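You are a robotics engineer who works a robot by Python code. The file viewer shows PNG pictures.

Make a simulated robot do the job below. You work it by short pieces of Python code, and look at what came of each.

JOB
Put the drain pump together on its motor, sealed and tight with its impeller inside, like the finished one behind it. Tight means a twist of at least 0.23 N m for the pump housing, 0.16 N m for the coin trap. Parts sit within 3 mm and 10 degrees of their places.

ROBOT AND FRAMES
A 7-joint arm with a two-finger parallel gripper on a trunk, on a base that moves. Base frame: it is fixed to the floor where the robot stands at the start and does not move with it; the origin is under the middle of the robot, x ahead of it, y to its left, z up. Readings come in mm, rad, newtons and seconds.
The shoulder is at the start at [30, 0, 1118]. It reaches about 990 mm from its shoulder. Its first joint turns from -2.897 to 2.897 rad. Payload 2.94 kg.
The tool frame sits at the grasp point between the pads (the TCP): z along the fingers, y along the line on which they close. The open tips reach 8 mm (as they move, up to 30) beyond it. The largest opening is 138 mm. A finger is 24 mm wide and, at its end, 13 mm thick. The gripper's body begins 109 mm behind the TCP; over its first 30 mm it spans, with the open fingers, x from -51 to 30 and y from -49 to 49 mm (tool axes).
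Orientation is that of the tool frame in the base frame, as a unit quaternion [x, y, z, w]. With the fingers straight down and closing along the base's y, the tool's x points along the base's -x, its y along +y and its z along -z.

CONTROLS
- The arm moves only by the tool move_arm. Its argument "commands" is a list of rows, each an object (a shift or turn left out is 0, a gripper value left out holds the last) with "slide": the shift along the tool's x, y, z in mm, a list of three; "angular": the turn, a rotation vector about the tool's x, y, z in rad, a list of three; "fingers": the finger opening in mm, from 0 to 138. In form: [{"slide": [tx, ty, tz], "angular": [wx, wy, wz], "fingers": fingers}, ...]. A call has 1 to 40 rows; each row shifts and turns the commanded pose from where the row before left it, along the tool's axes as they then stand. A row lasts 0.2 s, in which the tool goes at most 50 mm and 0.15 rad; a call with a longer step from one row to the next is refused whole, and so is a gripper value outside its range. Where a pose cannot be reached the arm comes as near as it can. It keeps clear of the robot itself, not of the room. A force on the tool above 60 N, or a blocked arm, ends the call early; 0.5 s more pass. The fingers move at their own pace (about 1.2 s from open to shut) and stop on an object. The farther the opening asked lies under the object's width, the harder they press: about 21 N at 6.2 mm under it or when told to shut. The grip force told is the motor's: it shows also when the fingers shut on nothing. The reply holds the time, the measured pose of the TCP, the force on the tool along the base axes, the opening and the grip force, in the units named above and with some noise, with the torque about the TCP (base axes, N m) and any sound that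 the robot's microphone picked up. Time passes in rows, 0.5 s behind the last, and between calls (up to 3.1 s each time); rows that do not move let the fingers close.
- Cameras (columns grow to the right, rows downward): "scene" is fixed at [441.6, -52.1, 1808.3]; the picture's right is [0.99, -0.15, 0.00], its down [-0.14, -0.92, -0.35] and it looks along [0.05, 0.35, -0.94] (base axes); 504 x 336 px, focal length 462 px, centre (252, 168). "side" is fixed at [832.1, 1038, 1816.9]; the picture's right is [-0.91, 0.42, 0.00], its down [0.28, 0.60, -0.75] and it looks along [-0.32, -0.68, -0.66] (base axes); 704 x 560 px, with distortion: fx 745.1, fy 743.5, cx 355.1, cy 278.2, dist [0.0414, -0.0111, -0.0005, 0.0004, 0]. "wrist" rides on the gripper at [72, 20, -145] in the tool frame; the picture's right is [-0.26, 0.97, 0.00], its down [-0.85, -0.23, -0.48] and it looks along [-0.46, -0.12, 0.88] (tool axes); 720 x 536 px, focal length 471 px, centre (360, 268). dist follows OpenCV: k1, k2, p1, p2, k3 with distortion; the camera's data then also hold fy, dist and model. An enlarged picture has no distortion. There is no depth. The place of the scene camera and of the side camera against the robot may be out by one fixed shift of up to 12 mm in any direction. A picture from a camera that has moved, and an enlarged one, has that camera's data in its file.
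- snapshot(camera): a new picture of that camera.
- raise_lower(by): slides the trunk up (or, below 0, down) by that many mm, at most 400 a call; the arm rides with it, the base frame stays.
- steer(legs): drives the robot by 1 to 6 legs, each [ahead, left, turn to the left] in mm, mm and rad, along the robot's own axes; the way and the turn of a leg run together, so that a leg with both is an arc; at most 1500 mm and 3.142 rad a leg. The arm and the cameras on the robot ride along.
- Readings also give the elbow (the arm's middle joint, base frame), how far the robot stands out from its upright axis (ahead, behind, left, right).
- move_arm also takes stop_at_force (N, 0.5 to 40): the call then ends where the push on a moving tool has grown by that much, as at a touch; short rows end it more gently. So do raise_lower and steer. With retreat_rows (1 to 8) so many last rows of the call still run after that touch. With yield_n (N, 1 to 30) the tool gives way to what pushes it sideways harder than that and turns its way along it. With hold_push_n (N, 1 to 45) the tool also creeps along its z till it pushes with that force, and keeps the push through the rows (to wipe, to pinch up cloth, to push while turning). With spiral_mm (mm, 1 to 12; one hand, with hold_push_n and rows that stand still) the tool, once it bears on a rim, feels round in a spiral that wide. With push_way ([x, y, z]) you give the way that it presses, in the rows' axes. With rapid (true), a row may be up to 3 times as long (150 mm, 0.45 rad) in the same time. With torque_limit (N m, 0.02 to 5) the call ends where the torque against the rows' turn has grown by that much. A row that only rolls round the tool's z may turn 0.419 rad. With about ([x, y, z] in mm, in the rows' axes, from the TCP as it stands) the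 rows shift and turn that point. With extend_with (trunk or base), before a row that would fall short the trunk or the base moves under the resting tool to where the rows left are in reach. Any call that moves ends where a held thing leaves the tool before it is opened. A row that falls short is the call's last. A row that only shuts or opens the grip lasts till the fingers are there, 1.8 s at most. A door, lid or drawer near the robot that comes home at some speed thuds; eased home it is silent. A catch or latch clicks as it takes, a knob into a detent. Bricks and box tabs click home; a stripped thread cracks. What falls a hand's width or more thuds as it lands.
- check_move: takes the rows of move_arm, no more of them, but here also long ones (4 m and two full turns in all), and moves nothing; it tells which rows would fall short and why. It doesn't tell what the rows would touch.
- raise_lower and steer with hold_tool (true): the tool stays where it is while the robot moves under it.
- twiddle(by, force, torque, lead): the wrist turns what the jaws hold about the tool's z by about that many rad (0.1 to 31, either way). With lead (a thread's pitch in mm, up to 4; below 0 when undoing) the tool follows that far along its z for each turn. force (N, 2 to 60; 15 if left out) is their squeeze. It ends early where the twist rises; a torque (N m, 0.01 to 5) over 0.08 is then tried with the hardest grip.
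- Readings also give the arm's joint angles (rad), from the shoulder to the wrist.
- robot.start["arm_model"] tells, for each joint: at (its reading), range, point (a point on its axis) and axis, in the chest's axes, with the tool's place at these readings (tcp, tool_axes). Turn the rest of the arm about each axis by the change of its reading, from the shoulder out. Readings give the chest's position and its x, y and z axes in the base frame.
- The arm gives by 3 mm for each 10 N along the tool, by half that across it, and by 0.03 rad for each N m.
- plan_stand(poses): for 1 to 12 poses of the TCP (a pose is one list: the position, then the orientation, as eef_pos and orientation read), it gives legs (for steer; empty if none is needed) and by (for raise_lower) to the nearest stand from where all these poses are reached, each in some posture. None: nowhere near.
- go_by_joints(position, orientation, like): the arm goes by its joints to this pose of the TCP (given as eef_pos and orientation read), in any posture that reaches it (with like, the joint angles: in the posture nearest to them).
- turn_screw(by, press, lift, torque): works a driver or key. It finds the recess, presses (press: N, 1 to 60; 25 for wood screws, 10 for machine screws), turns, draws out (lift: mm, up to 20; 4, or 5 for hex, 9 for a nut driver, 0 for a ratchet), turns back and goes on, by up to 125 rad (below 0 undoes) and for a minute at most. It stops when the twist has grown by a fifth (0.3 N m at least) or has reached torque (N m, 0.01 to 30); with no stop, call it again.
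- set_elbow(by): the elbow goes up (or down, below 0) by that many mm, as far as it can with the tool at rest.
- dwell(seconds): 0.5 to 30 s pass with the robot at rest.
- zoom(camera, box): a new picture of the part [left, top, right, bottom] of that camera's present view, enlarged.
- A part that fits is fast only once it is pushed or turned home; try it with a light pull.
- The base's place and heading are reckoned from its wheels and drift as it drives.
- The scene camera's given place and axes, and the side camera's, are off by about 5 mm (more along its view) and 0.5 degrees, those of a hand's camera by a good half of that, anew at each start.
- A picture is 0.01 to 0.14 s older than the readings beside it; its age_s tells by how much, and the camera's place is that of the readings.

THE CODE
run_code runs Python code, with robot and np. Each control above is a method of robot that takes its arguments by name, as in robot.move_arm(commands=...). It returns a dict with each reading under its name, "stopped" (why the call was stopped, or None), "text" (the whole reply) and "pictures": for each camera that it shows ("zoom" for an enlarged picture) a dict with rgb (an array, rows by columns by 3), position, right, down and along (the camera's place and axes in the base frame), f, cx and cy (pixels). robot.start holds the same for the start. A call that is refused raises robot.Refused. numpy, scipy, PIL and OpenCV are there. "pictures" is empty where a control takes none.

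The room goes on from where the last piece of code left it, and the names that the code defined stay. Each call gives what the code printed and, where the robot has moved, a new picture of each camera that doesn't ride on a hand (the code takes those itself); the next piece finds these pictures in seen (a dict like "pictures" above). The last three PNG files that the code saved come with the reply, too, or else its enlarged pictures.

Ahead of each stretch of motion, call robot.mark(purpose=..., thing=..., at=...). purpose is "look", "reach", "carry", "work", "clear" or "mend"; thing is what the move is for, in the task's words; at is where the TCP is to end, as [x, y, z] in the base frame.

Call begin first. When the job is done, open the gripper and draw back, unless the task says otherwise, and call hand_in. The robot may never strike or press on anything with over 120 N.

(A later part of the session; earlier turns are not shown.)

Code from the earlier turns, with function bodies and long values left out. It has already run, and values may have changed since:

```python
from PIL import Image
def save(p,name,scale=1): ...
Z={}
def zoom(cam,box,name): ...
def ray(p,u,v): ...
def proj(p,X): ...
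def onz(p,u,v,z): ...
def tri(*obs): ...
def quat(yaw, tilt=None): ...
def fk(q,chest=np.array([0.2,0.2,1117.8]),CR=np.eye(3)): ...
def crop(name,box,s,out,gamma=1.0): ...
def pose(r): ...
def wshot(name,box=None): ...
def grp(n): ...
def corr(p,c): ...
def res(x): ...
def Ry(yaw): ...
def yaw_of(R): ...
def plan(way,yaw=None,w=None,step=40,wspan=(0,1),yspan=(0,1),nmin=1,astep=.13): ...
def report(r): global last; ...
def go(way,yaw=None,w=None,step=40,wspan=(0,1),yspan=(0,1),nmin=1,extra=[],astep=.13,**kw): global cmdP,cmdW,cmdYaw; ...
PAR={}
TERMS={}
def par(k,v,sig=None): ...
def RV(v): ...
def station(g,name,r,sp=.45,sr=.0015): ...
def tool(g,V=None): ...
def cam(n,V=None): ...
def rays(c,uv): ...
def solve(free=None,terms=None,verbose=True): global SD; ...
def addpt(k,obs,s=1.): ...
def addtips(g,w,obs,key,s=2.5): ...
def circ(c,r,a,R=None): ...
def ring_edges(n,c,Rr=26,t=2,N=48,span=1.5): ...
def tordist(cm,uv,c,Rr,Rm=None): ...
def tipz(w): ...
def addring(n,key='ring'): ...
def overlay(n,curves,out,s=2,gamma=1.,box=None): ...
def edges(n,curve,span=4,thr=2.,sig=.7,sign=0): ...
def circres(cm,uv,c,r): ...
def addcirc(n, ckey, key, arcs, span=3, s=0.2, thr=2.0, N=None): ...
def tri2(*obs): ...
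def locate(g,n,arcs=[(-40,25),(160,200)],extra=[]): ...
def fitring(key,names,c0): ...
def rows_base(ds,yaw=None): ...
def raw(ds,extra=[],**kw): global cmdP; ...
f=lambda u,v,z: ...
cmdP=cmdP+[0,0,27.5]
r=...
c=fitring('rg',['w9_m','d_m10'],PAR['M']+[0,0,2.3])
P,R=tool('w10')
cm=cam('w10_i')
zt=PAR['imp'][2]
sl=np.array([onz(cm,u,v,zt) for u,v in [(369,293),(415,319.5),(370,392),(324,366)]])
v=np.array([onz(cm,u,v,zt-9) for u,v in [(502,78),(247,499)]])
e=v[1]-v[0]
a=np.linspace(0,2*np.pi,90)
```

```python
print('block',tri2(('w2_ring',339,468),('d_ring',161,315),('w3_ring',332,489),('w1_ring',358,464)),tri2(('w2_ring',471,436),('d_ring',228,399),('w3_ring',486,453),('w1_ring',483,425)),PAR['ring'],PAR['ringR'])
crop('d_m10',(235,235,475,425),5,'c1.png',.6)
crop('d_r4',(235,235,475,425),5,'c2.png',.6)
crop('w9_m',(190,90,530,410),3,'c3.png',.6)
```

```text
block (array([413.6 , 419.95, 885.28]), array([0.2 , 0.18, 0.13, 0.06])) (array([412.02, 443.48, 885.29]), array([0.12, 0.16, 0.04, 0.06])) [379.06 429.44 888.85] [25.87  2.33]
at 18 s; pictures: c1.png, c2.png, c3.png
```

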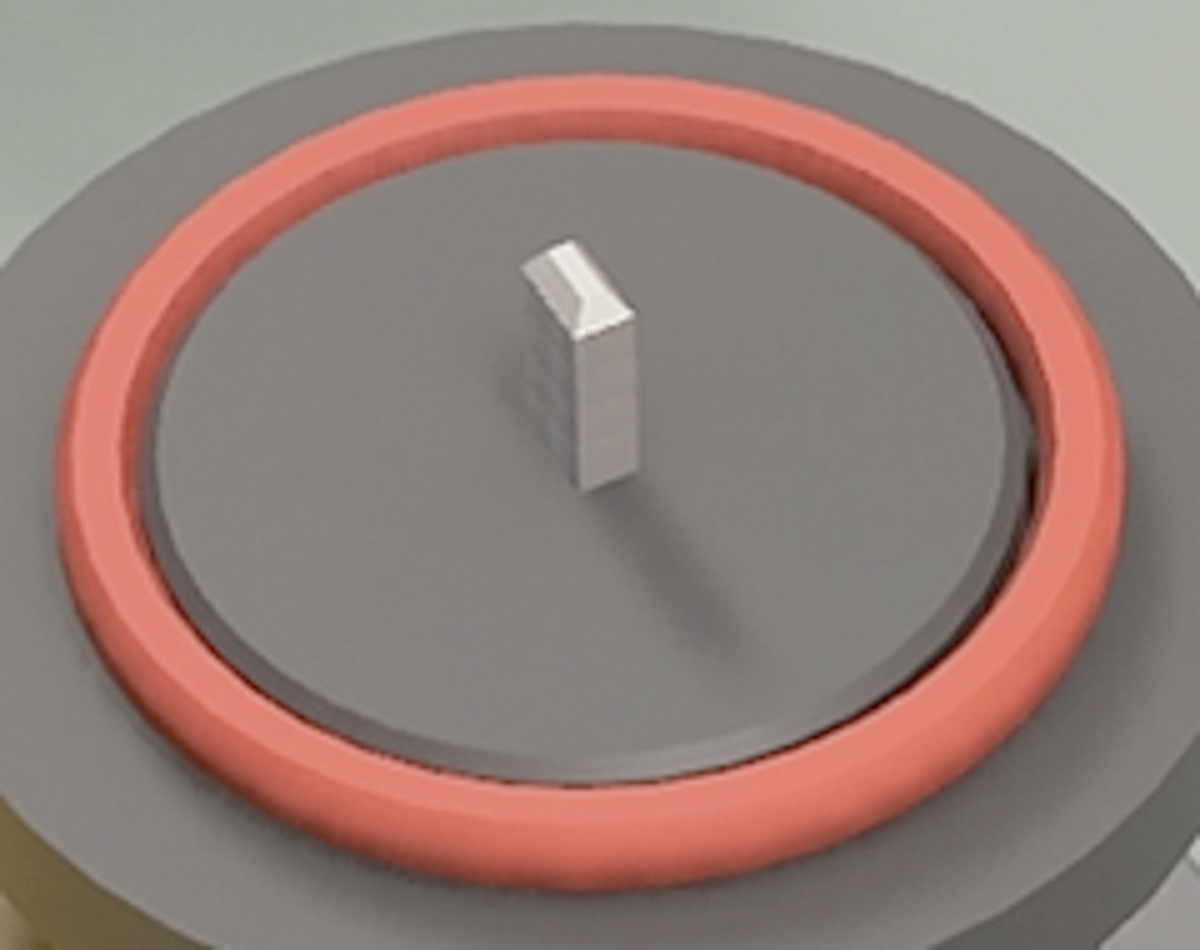

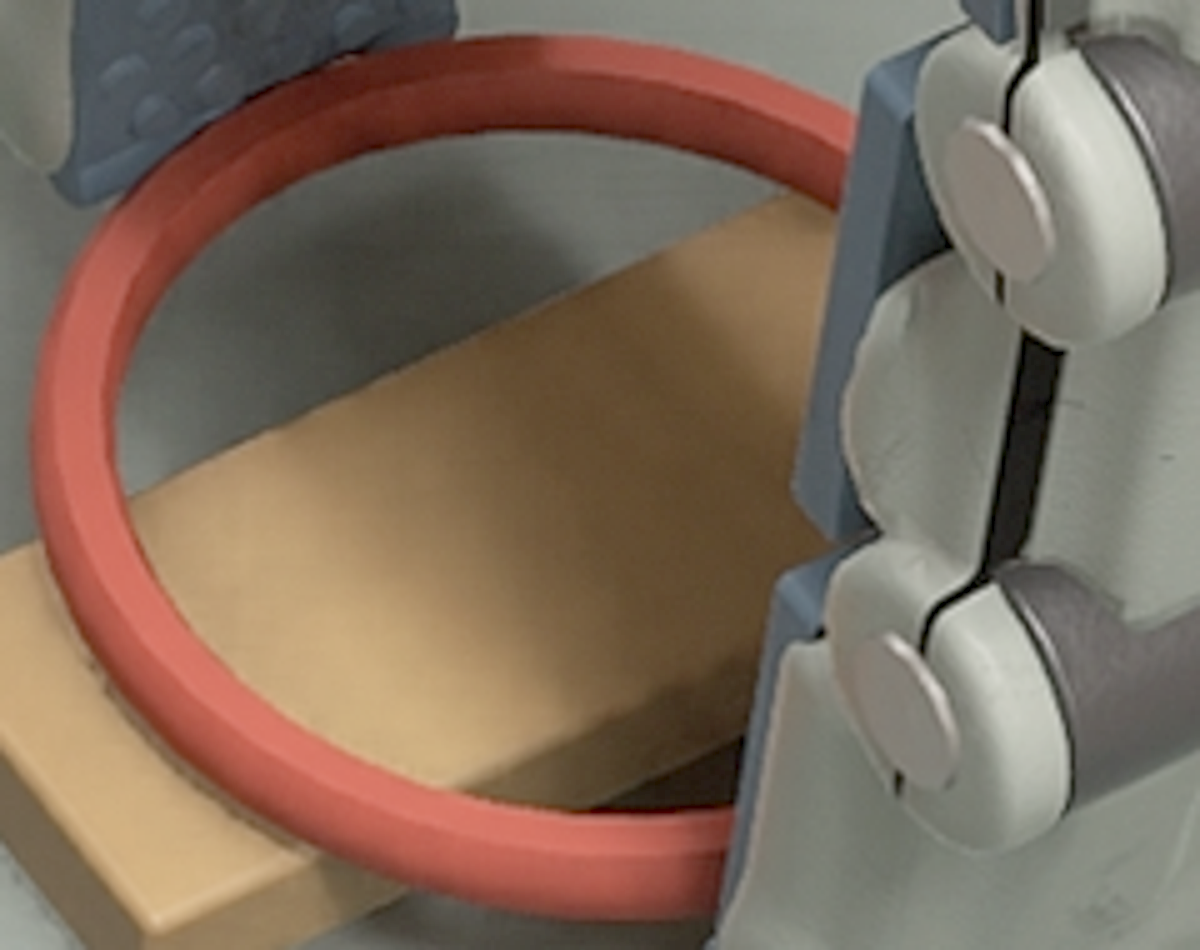

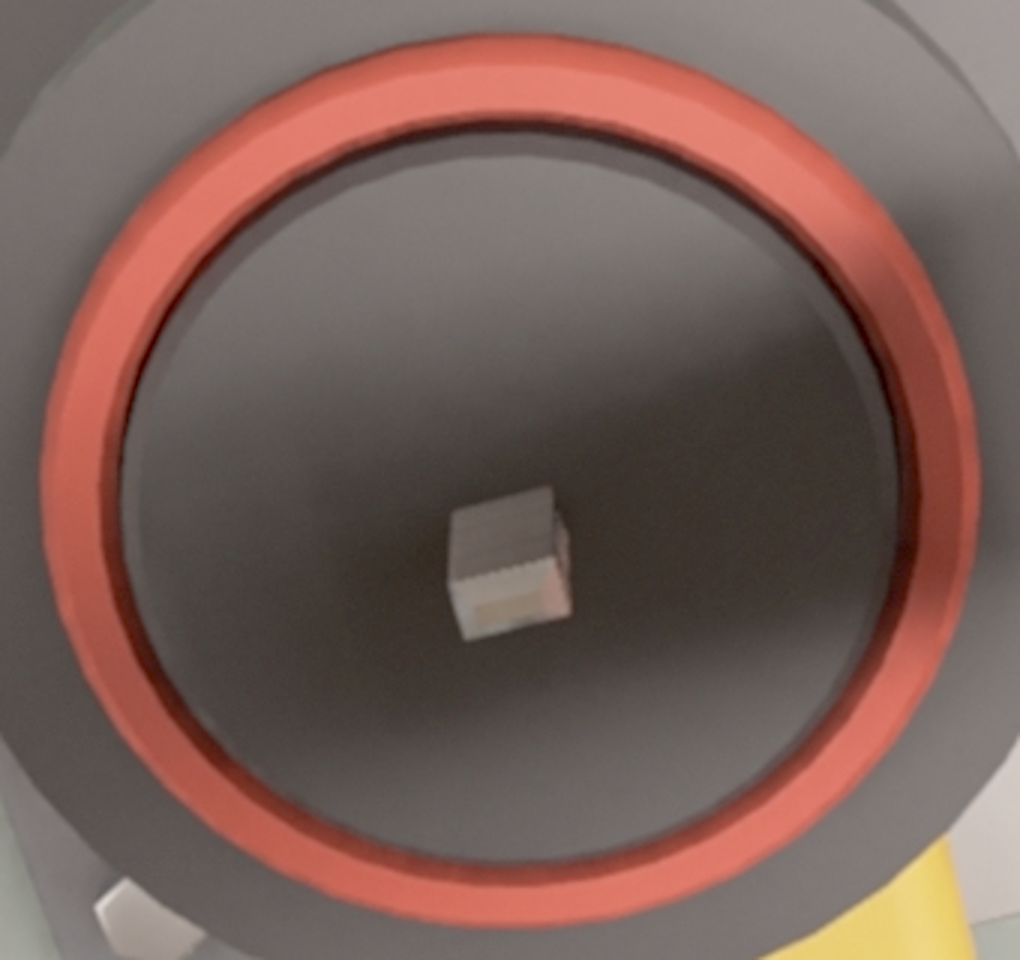

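```python
cmdP=tool('w10')[0].copy();cmdW=28
r=go([[736.85,124.15,931],[736.85,124.15,921.0]],w=22,step=6,stop_at_force=4)
wshot('w11_i',[300,185,420,274]);station('w11','w11_i',r)
for sp in(14,4):
    addcirc('w11_i','imp','hub',[(-180,171)],span=sp,s=.1);solve(['st_w11'],['hub@w11_i'])
P,R=tool('w11');e=R.T@(PAR['imp']-P);print(P,'imp in tool',e)
zoom('side',[120,300,237,393],'d_i11')
```

```text
time: 19.1
eef_pos: [736.1, 127.2, 918.7]
orientation: [-0.252, 0.968, -0.001, -0.001]
force: [-0.4, -0.1, 1.1]
ft_torque: [-0.01, 0.0, 0.0]
gripper_width: 22.8
grasp_force: 0.0
joint angles: [-0.038, 0.962, -0.229, 1.025, 0.202, 1.176, -0.682]
elbow: [404.3, 177.8, 1295.7]
joints allow a turn about the tool's z of: [4.014, -2.618]
trunk travel left (down, up): [-338.0, 115.0]
robot x, y, heading: [60.6, 170.2, 0.002]
stands out: [728.0, 283.0, 293.0, 283.0]
chest position: [61.1, 172.5, 1117.4]
chest axes: [[1.0, 0.001, 0.0002], [-0.001, 1.0, 0.0], [-0.0002, 0.0, 1.0]]
 cmd [736.85 124.15 921.  ] 0.51 | meas-cmd [-0.75  3.05 -2.3 ] yaw 0.509 z axis [-0.0014, -0.0024, -1.0] | stopped: None
 fk [737.16 125.71 919.74]
w11 cam-derived [737.14 125.73 920.84] read [736.1 127.2 918.7] rot diff [0.0022, 0.0006, -0.0011]
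cost 64.44799582143233 {'hub@w11_i': 4.0}
cost 12.530349885090523 {'hub@w11_i': 0.8}
[736.95 125.7  920.65] imp in tool [ 0.84 -1.34 22.63]
d_i11 (563, 704, 3) {'position': array([ 832.1, 1038. , 1816.9]), 'right': array([-0.91,  0.42,  0.  ]), 'down': array([ 0.28,  0.6 , -0.75]), 'along': array([-0.32, -0.68, -0.66]), 'f': 4507.1, 'cx': 1417.3, 'cy': -131.9, 'age_s': 0.044}
at 19 s; pictures: scene, side, w11_i.png, d_i11.png
```

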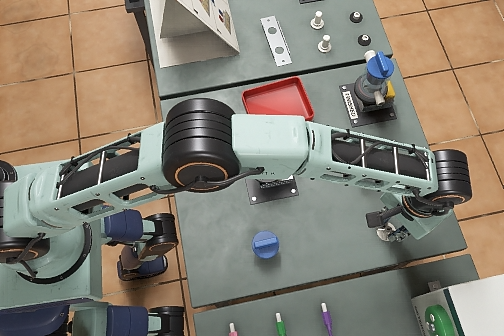

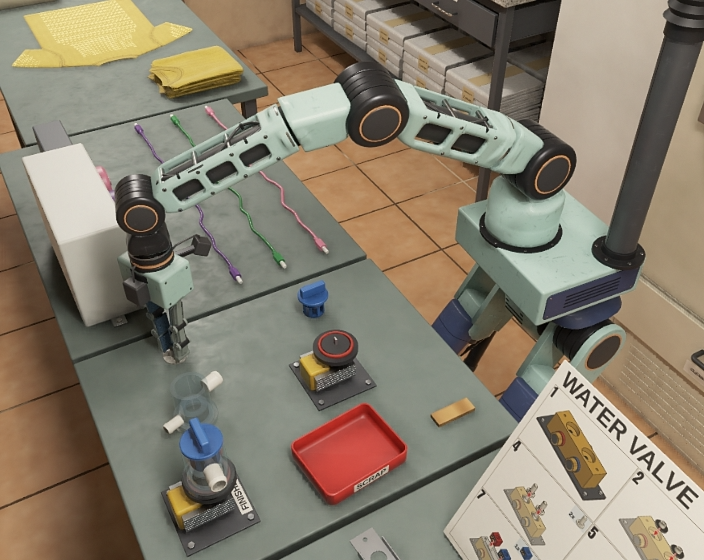

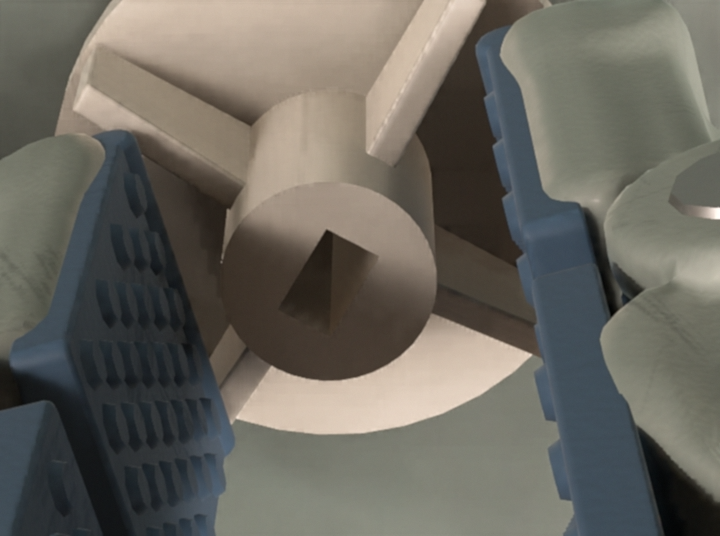

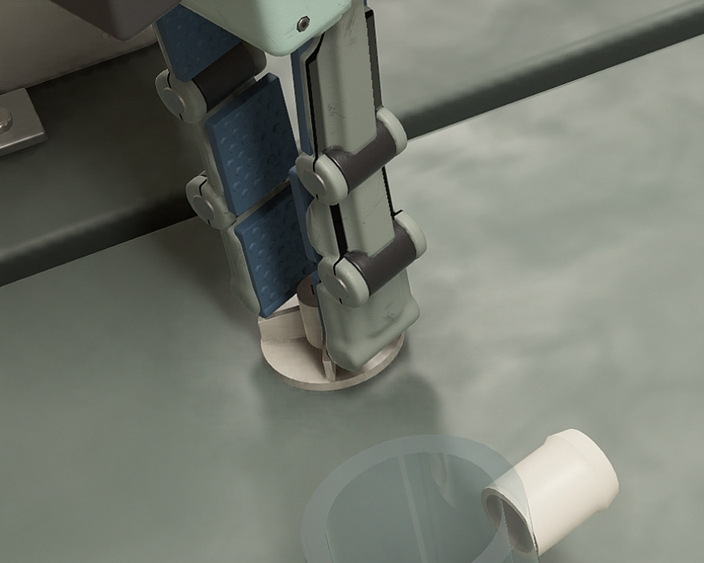

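```python
cmdP=tool('w11')[0].copy()
r=go(cmdP+[-.1,-1.4,.7],w=18.5,extra=[{'fingers':6},{}]);cmdW=6
wshot('w12_i',[300,185,420,274]);station('w12','w12_i',r);zoom('side',[120,300,237,393],'d_i12')
```

```text
time: 20.0
eef_pos: [736.4, 123.3, 921.5]
orientation: [-0.251, 0.968, -0.001, -0.001]
force: [0.7, 0.0, 0.5]
mean force: [-0.09, 0.48, 1.28]
ft_torque: [-0.01, 0.02, -0.01]
gripper_width: 13.9
grasp_force: 14.5
joint angles: [-0.035, 0.963, -0.229, 1.021, 0.202, 1.178, -0.684]
elbow: [403.8, 175.8, 1296.4]
joints allow a turn about the tool's z of: [4.014, -2.618]
trunk travel left (down, up): [-338.0, 115.0]
robot x, y, heading: [60.6, 170.2, 0.002]
stands out: [729.0, 283.0, 293.0, 283.0]
chest position: [61.2, 172.5, 1117.4]
chest axes: [[1.0, 0.001, 0.0001], [-0.001, 1.0, 0.0], [-0.0001, 0.0, 1.0]]
 cmd [736.85 124.3  921.35] 0.51 | meas-cmd [-0.45 -1.    0.15] yaw 0.507 z axis [-0.0014, -0.0024, -1.0] | stopped: None
 fk [737.88 123.96 920.34]
w12 cam-derived [736.55 122.12 921.2 ] read [736.4 123.3 921.5] rot diff [0.0022, -0.0002, 0.0007]
d_i12 (563, 704, 3) {'position': array([ 832.1, 1038. , 1816.9]), 'right': array([-0.91,  0.42,  0.  ]), 'down': array([ 0.28,  0.6 , -0.75]), 'along': array([-0.32, -0.68, -0.66]), 'f': 4507.1, 'cx': 1417.3, 'cy': -131.9, 'age_s': 0.065}
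at 20 s; pictures: scene, side, w12_i.png, d_i12.png
```

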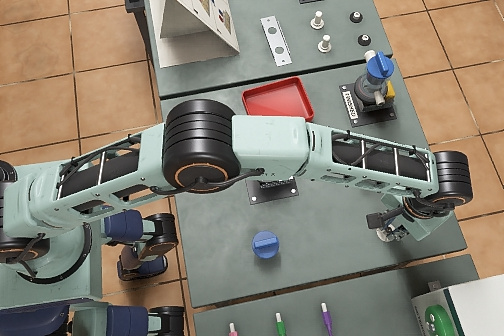

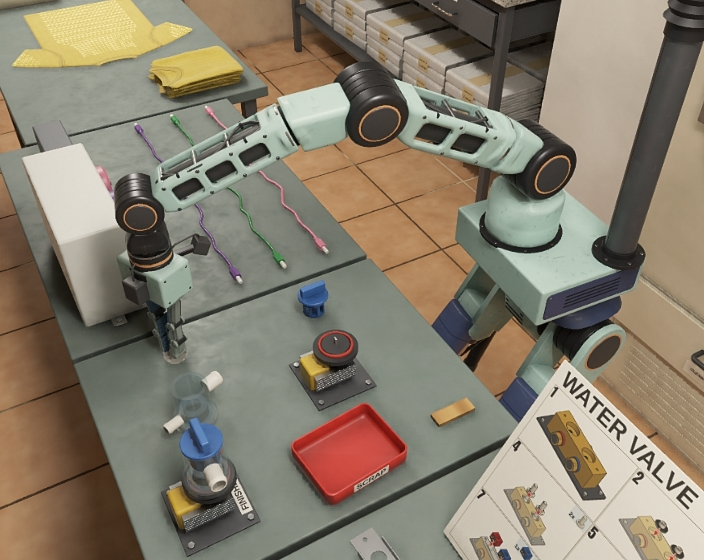

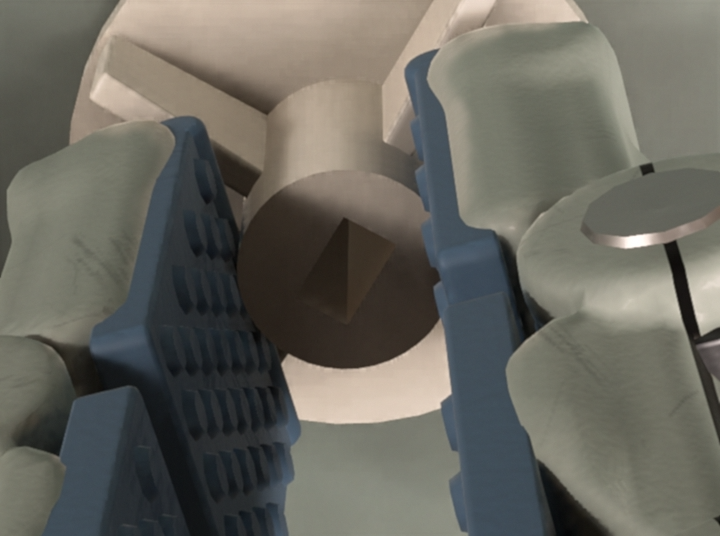

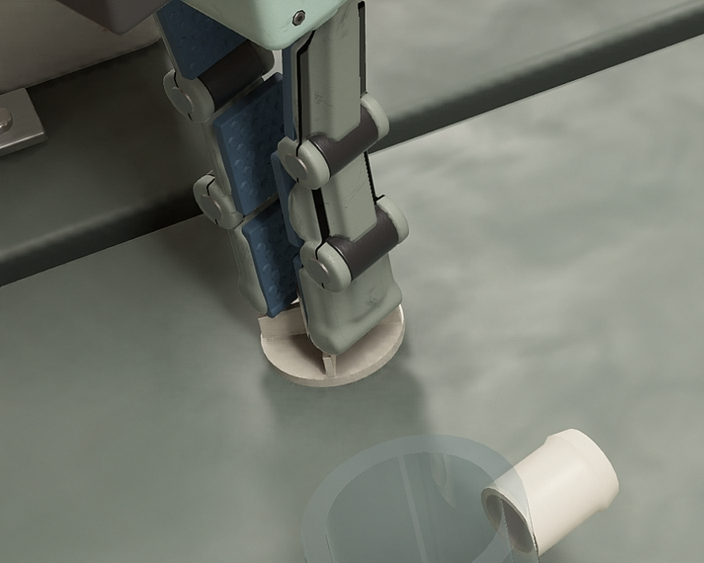

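```python
T=[510.6,276.7,1012]
robot.mark(purpose='carry',thing='impeller',at=[510.6,276.7,995])
r=go([[733,127,958],[660,176,1024],[540,257,1030],T],yaw=-.717,step=32,yspan=(.08,.92))
wshot('w13_m',[215,100,505,316]);station('w13','w13_m',r);wshot('w13_i',[300,175,420,264]);zoom('side',[277,290,394,383],'d_m13');zoom('scene',[225,135,309,191],'s_m13')
Image.fromarray(np.hstack([Z['w13_m']['rgb'],Z['w13_i']['rgb']])).save('c1.png')
```

```text
time: 23.4
eef_pos: [510.9, 278.7, 1011.2]
orientation: [0.351, 0.936, -0.001, -0.001]
force: [1.0, 0.2, -0.1]
ft_torque: [-0.04, 0.01, -0.01]
gripper_width: 13.9
grasp_force: 15.4
joint angles: [-0.684, 0.297, -0.515, 1.915, 0.176, 0.976, 0.806]
elbow: [203.5, 244.1, 1453.9]
joints allow a turn about the tool's z of: [2.967, -4.014]
trunk travel left (down, up): [-338.0, 115.0]
robot x, y, heading: [60.6, 170.2, 0.002]
stands out: [505.0, 283.0, 293.0, 283.0]
chest position: [61.3, 172.5, 1116.9]
chest axes: [[1.0, 0.001, 0.0], [-0.001, 1.0, 0.0], [0.0, 0.0, 1.0]]
 cmd [ 510.6  276.7 1012. ] -0.717 | meas-cmd [ 0.3  2.  -0.8] yaw -0.718 z axis [-0.0026, -0.0012, -1.0] | stopped: None
 fk [ 511.42  277.76 1011.31]
w13 cam-derived [ 510.42  278.25 1011.36] read [ 510.9  278.7 1011.2] rot diff [0.0004, 0.0021, 0.0016]
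d_m13 (563, 704, 3) {'position': array([ 832.1, 1038. , 1816.9]), 'right': array([-0.91,  0.42,  0.  ]), 'down': array([ 0.28,  0.6 , -0.75]), 'along': array([-0.32, -0.68, -0.66]), 'f': 4487.0, 'cx': 469.9, 'cy': -70.3, 'age_s': 0.055}
s_m13 (336, 504, 3) {'position': array([ 441.6,  -52.1, 1808.3]), 'right': array([ 0.99, -0.15,  0.  ]), 'down': array([-0.14, -0.92, -0.35]), 'along': array([ 0.05,  0.35, -0.94]), 'f': 2769.5, 'cx': 162.0, 'cy': 198.0, 'age_s': 0.072}
at 23 s; pictures: scene, side, d_m13.png, s_m13.png, c1.png
```

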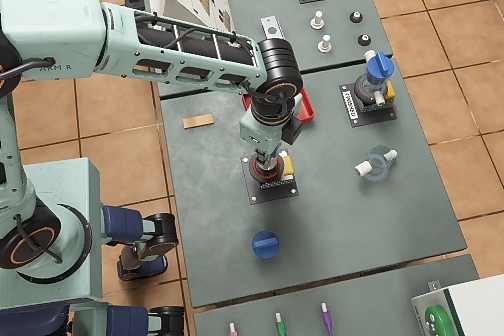

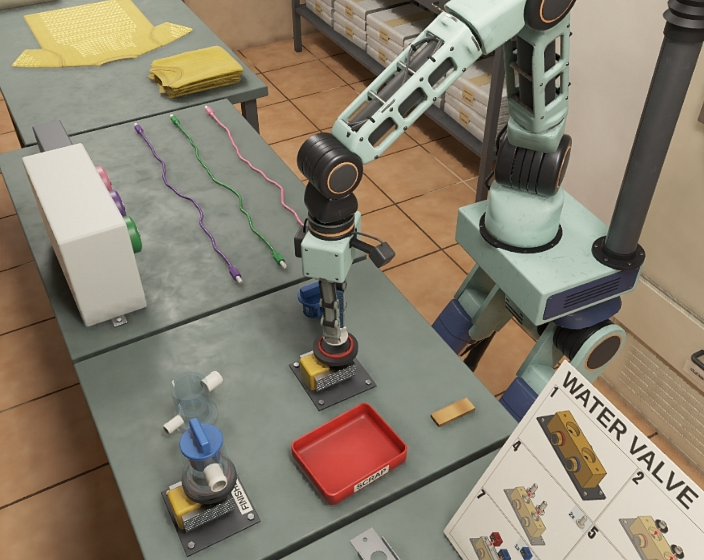

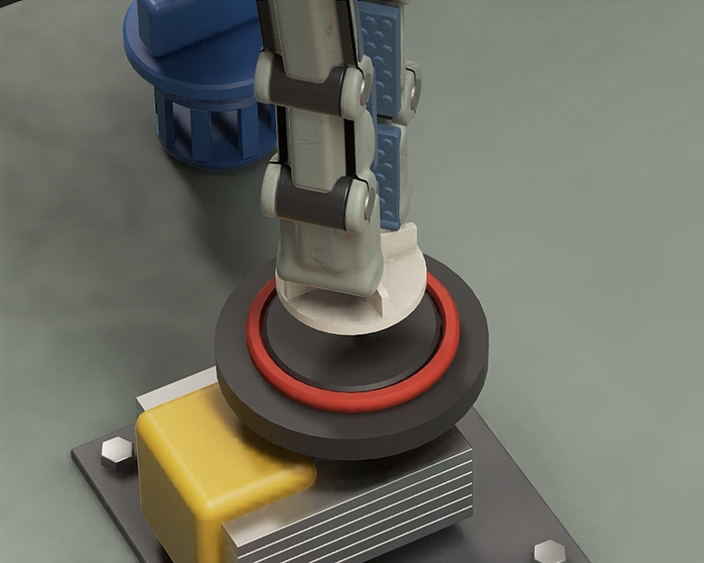

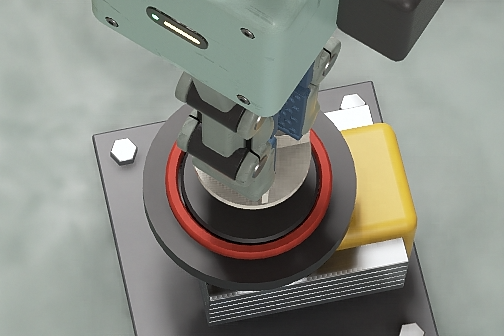

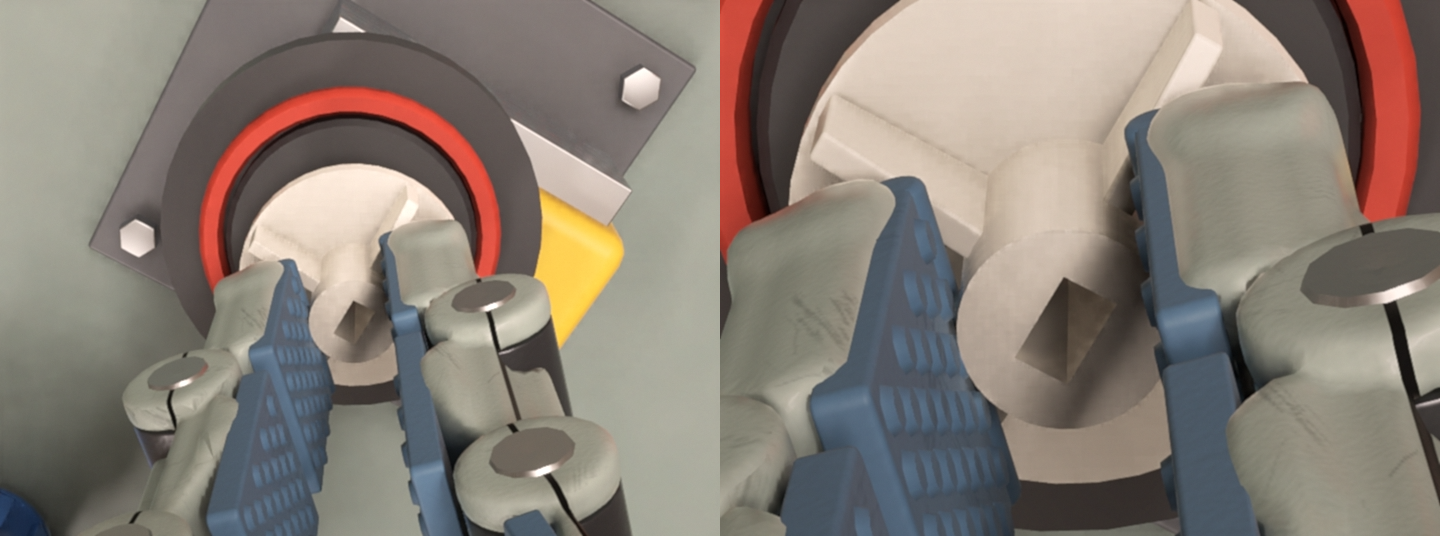

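```python
addpt('b--',[('w13_m',137,238)]);addpt('b++',[('w13_m',641,88.5)])
P,R=locate('w13','w13_m',arcs=[(-105,100)],extra=['b--@w13_m','b++@w13_m'])
# held impeller: free centre, same shape
par('I',P+R@[1.2,0,23.3]);par('hub2',[0,PAR['hub'][1]],[.001,.03]);par('disc2',[-17,19.7],[.3,.15]);par('discb2',[-20,19.7],[.5,.15])
addpt('I',[('w13_i',346,330.5)],1.5)
tt=['I@w13_i','hub2@w13_i','disc2@w13_i','disc2@d_m13','discb2@d_m13','disc2@s_m13','discb2@w13_m']
for sp in(6,3,2):
    addcirc('w13_i','I','hub2',[(-70,40),(140,215)],span=sp,s=.1,thr=1)
    addcirc('w13_i','I','disc2',[(163,190)],span=sp+2,s=.1)
    addcirc('w13_m','I','discb2',[(-50,45)],span=sp,s=.1)
    addcirc('d_m13','I','discb2',[(-70,70)],span=sp,s=.15);addcirc('d_m13','I','disc2',[(95,115)],span=sp,s=.15)
    addcirc('s_m13','I','disc2',[(-50,100)],span=min(sp,3),s=.2)
    solve(['I','hub2','disc2','discb2'],tt,verbose=sp==2)
solve(verbose=False)
P,R=tool('w13')
for k in['he','M','shaft','I','disc2','discb2']: print(k,PAR[k].round(3).tolist(),SD[k])
print('tool',P,yaw_of(R),R[:,2].tolist(),'I in tool',R.T@(PAR['I']-P),'I-M',PAR['I']-PAR['M'])
cm=cam('w13_i');zt=PAR['I'][2]
sl=np.array([onz(cm,u,v,zt) for u,v in [(344.5,277),(396,305),(348,383),(295.5,356)]])
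e=sl[3]-sl[0]+sl[2]-sl[1];print('slot',np.degrees(np.arctan2(e[1],e[0]))%180)
overlay('w13_m',[circ(PAR['M'],PAR['fl'][1],a),circ(PAR['I'],PAR['hub2'][1],a[::3]),circ(PAR['I']+[0,0,PAR['disc2'][0]],PAR['disc2'][1],a)],'c1.png')
overlay('d_m13',[circ(PAR['M'],PAR['fl'][1],a),circ(PAR['I']+[0,0,PAR['discb2'][0]],PAR['discb2'][1],a)],'c2.png',4,box=(200,200,500,470))
```

```text
w13 [ 511.11  277.7  1011.26] yaw -0.7168086350446092 z [-0.0033, -0.0017, -1.0]
cost 23.1204858966221 {'I@w13_i': 1.2, 'hub2@w13_i': 0.5, 'disc2@w13_i': 0.5, 'disc2@d_m13': 0.8, 'discb2@d_m13': 0.7, 'disc2@s_m13': 1.1, 'discb2@w13_m': 0.4}
he [0.169, 0.274, -1.215, -0.002, 0.004, 0.003] [0.22 0.23 0.47 0.   0.   0.  ]
M [509.613, 277.621, 946.204] [0.18 0.17 0.5 ]
shaft [509.73, 277.564, 963.731] [0.25 0.21 0.55]
I [509.751, 278.492, 988.346] [0.19 0.2  0.51]
disc2 [-17.466, 19.845] [0.18 0.06]
discb2 [-19.725, 19.706] [0.24 0.07]
tool [ 510.82  277.71 1011.11] -0.7166881137950887 [-0.0016924917575685653, -0.0006083478273275764, -0.9999983826909777] I in tool [ 1.3  -0.07 22.77] I-M [ 0.14  0.87 42.14]
slot 93.92348885274265
at 23 s; pictures: c1.png, c2.png
```

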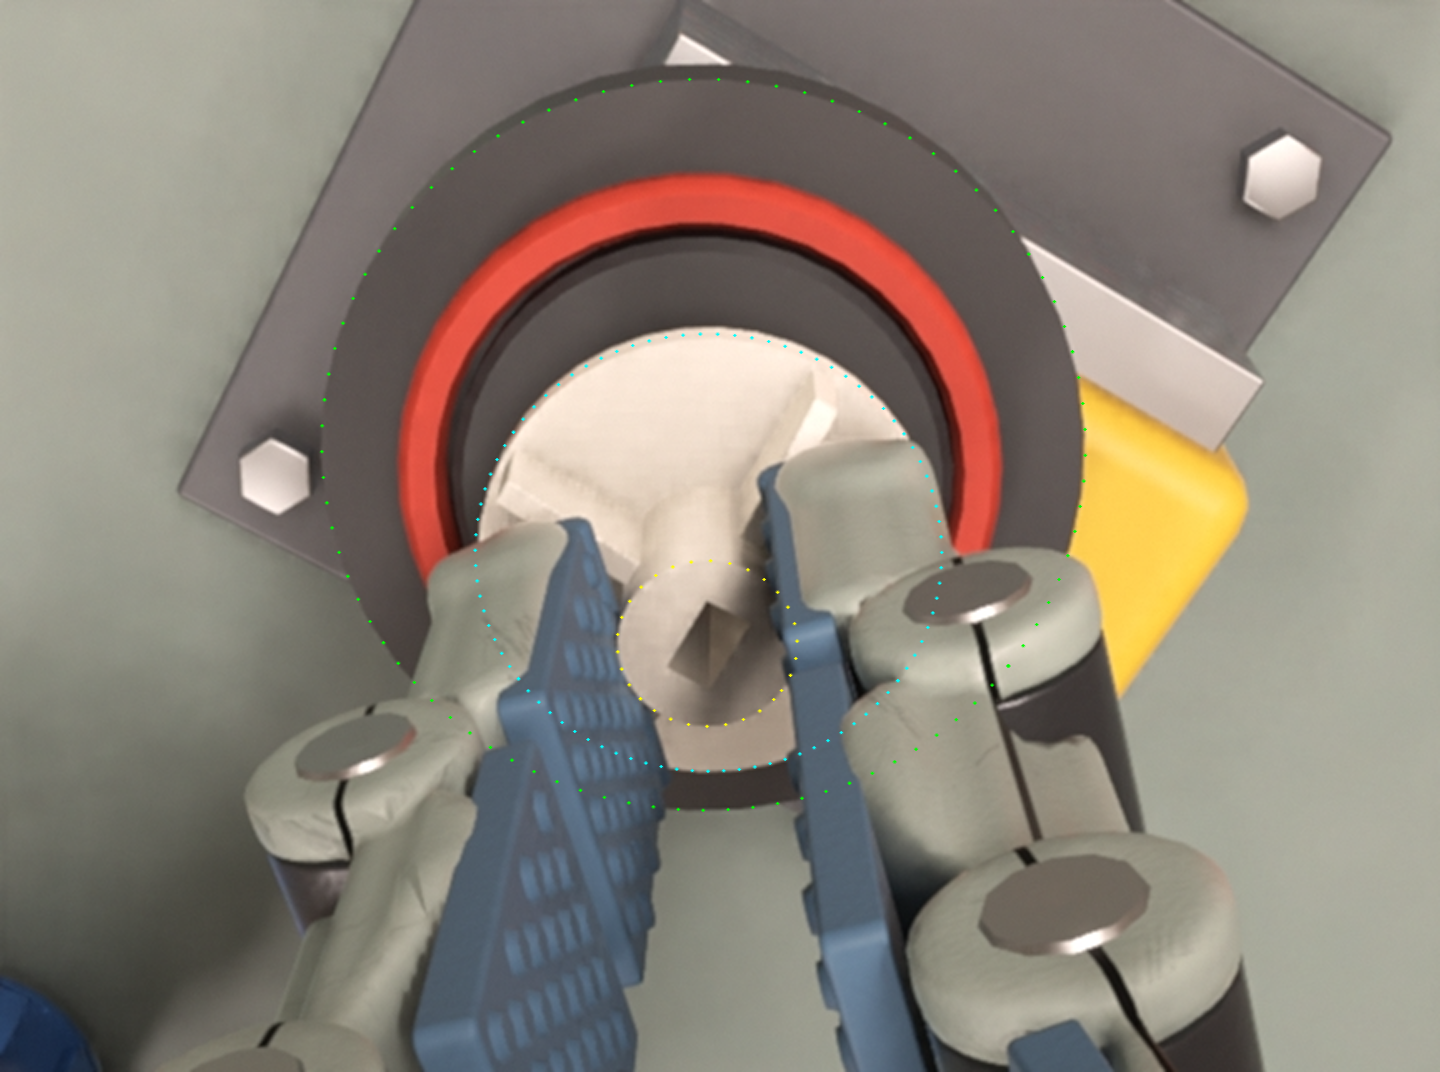

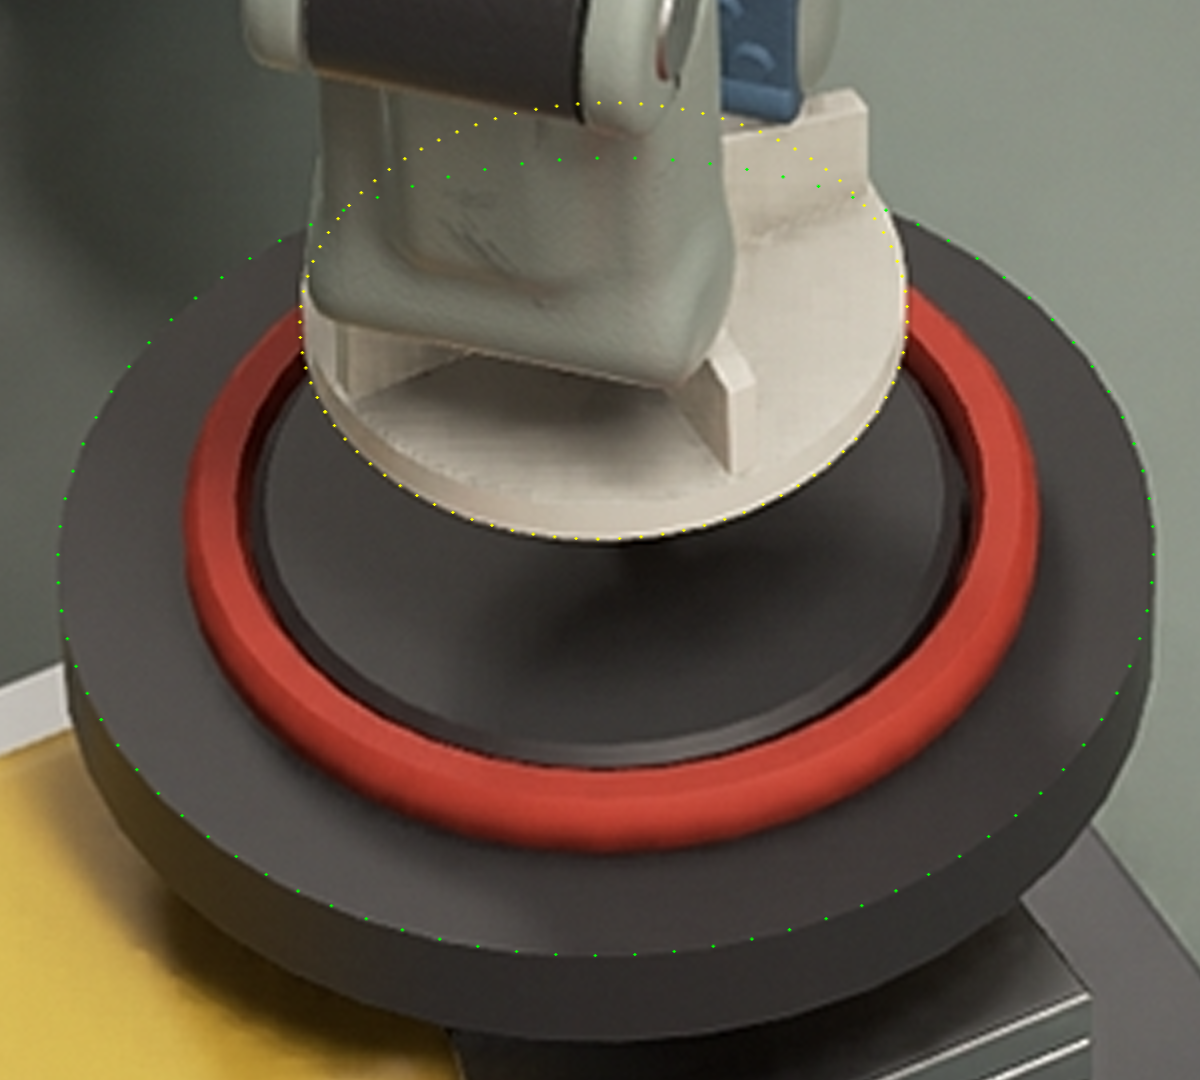

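```python
for k in [k for k in TERMS if k.split('@')[0] in('I','hub2','disc2','discb2')]: TERMS.pop(k)
Itool=R.T@(PAR['I']-P)
for k in('I','hub2','disc2','discb2'): PAR.pop(k)
cmdP=tool('w13')[0].copy()
r=raw([[-.05,-.9,-2],[0,0,-2],[0,0,-1.5],[0,0,-1.5],[0,0,-2],[0,0,-3],[0,0,-3],[0,0,-2],[0,0,-1.5]],stop_at_force=6)
wshot('w14_m',[215,100,505,316]);station('w14','w14_m',r);zoom('side',[277,290,394,383],'d_m14')
P,R=locate('w14','w14_m',arcs=[(-105,100)]);print(P+R@Itool-PAR['M'])
```

```text
time: 25.4
eef_pos: [511.4, 276.1, 995.4]
orientation: [0.351, 0.936, 0.0, -0.002]
force: [-0.6, 2.8, 2.9]
ft_torque: [0.04, -0.01, 0.03]
gripper_width: 13.9
grasp_force: 14.7
joint angles: [-0.668, 0.323, -0.506, 1.939, 0.197, 0.929, 0.782]
elbow: [209.6, 248.4, 1449.2]
joints allow a turn about the tool's z of: [2.967, -4.014]
trunk travel left (down, up): [-338.0, 115.0]
robot x, y, heading: [60.6, 170.2, 0.002]
stands out: [504.0, 283.0, 293.0, 283.0]
chest position: [61.1, 172.7, 1116.9]
chest axes: [[1.0, 0.0011, 0.0002], [-0.0011, 1.0, -0.0003], [-0.0002, 0.0003, 1.0]]
 cmd [510.77 276.81 992.61] -0.717 | meas-cmd [ 0.63 -0.71  2.79] yaw -0.718 z axis [-0.0037, 0.0014, -1.0] | stopped: None
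 fk [511.53 275.8  993.45]
w14 cam-derived [509.83 277.38 994.17] read [511.4 276.1 995.4] rot diff [-0.0003, -0.0025, 0.0005]
d_m14 (563, 704, 3) {'position': array([ 832.1, 1038. , 1816.9]), 'right': array([-0.91,  0.42,  0.  ]), 'down': array([ 0.28,  0.6 , -0.75]), 'along': array([-0.32, -0.68, -0.66]), 'f': 4487.0, 'cx': 469.9, 'cy': -70.3, 'age_s': 0.05}
w14 [510.77 276.34 994.1 ] yaw -0.7172817072043057 z [-0.0025, 0.001, -1.0]
[ 0.07 -0.46 25.13]
at 25 s; pictures: scene, side, w14_m.png, d_m14.png
```

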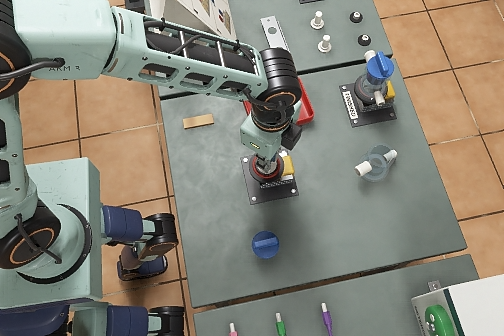

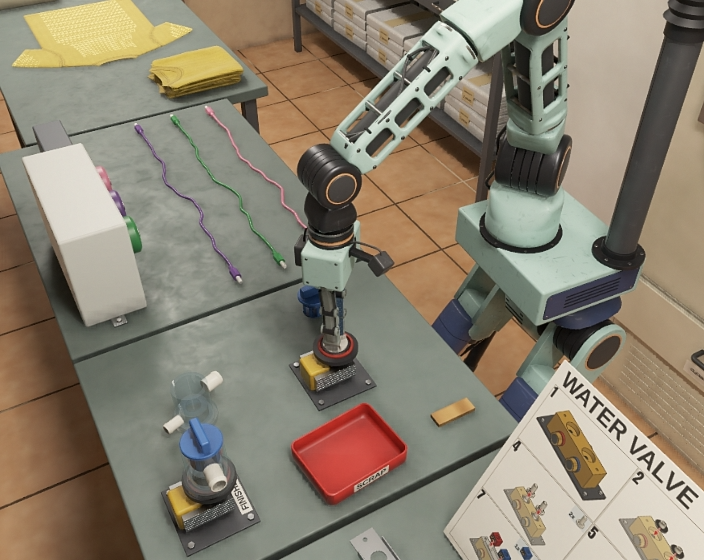

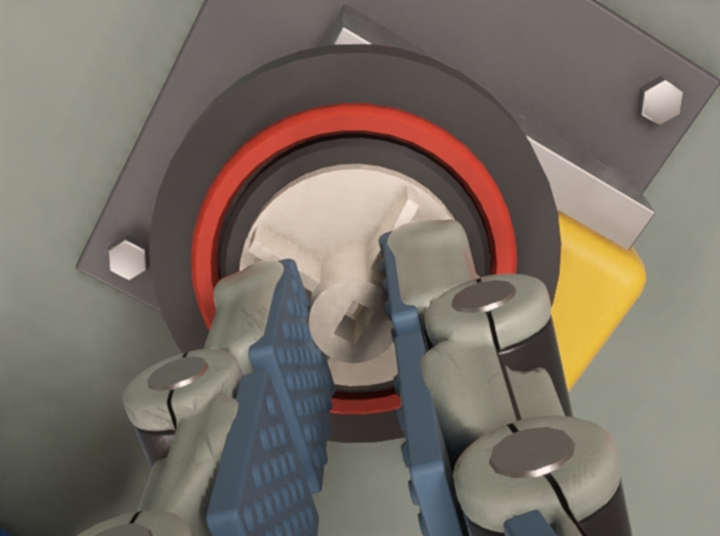

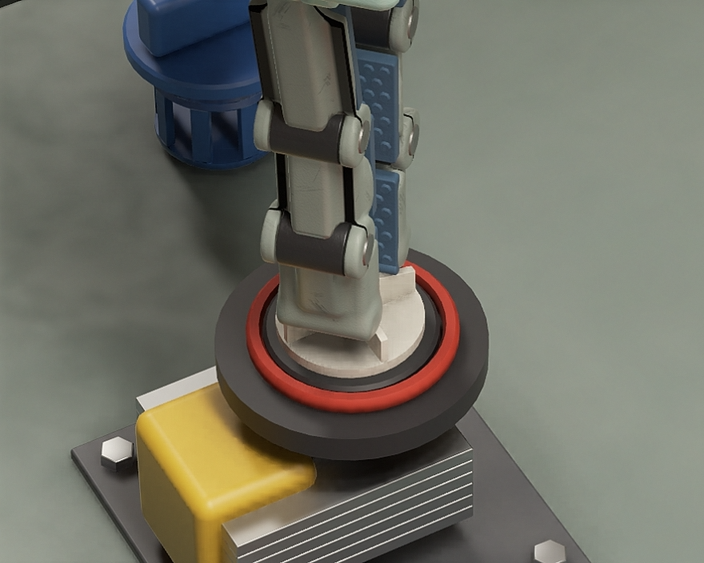

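```python
robot.mark(purpose='work',thing='impeller',at=[510.8,276.8,994])
r=raw([[0,.6,-1.5],[0,0,-1.5],[0,0,-1],[0,0,0],[0,0,0]])
wshot('w15_m',[215,100,505,316]);station('w15','w15_m',r)
P,R=locate('w15','w15_m',arcs=[(-105,100)]);print(P+R@Itool-PAR['M'])
r=raw([[0,0,3],[0,0,2.5],[0,0,1.5],[0,0,0],[0,0,0],[0,0,0]])
wshot('w16_m',[215,100,505,316]);station('w16','w16_m',r);zoom('side',[277,290,394,383],'d_m16')
P,R=locate('w16','w16_m',arcs=[(-105,100)]);print(P+R@Itool-PAR['M'])
```

```text
time: 26.5
eef_pos: [511.4, 276.1, 995.3]
orientation: [0.351, 0.936, 0.001, -0.001]
force: [-2.5, 0.9, 12.3]
mean force: [-2.78, 1.02, 12.44]
ft_torque: [0.0, 0.04, -0.01]
gripper_width: 13.9
grasp_force: 14.6
joint angles: [-0.698, 0.335, -0.543, 1.937, 0.216, 0.93, 0.766]
elbow: [215.8, 252.3, 1450.4]
joints allow a turn about the tool's z of: [2.967, -4.014]
trunk travel left (down, up): [-338.0, 115.0]
robot x, y, heading: [60.6, 170.2, 0.002]
stands out: [505.0, 283.0, 293.0, 283.0]
chest position: [59.5, 172.9, 1119.2]
chest axes: [[1.0, 0.0011, 0.0012], [-0.0011, 1.0, 0.0001], [-0.0012, -0.0001, 1.0]]
 cmd [510.77 277.41 988.61] -0.717 | meas-cmd [ 0.63 -1.31  6.69] yaw -0.718 z axis [-0.0012, 0.0026, -1.0] | stopped: None
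 fk [510.72 276.22 994.37]
w15 cam-derived [509.87 277.43 994.07] read [511.4 276.1 995.3] rot diff [-0.0017, 0.0004, 0.0003]
w15 [510.75 276.4  994.2 ] yaw -0.7174088743412373 z [-0.0013, 0.0015, -1.0]
[ 0.08 -0.39 25.23]
time: 27.8
eef_pos: [511.5, 276.0, 995.1]
orientation: [0.35, 0.937, 0.001, -0.002]
force: [-0.2, -0.2, -0.1]
mean force: [0.1, 0.43, -0.6]
ft_torque: [0.02, 0.0, -0.06]
gripper_width: 13.9
grasp_force: 15.1
joint angles: [-0.702, 0.33, -0.543, 1.937, 0.211, 0.932, 0.771]
elbow: [211.8, 252.5, 1448.1]
joints allow a turn about the tool's z of: [2.967, -4.014]
trunk travel left (down, up): [-338.0, 115.0]
robot x, y, heading: [60.6, 170.2, 0.002]
stands out: [505.0, 283.0, 293.0, 283.0]
chest position: [59.7, 172.7, 1119.1]
chest axes: [[1.0, 0.001, 0.0], [-0.001, 1.0, 0.0], [0.0, 0.0, 1.0]]
 cmd [510.77 277.41 995.61] -0.717 | meas-cmd [ 0.73 -1.41 -0.51] yaw -0.715 z axis [-0.003, 0.0033, -1.0] | stopped: None
 fk [510.36 276.93 995.66]
w16 cam-derived [510.13 277.77 993.96] read [511.5 276.  995.1] rot diff [-0.0019, 0.0007, -0.0031]
d_m16 (563, 704, 3) {'position': array([ 832.1, 1038. , 1816.9]), 'right': array([-0.91,  0.42,  0.  ]), 'down': array([ 0.28,  0.6 , -0.75]), 'along': array([-0.32, -0.68, -0.66]), 'f': 4487.0, 'cx': 469.9, 'cy': -70.3, 'age_s': 0.043}
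w16 [511.03 276.28 994.47] yaw -0.71653395312636 z [-0.0034, 0.0021, -1.0]
[ 0.31 -0.5  25.51]
at 28 s; pictures: scene, side, w15_m.png, w16_m.png, d_m16.png
```

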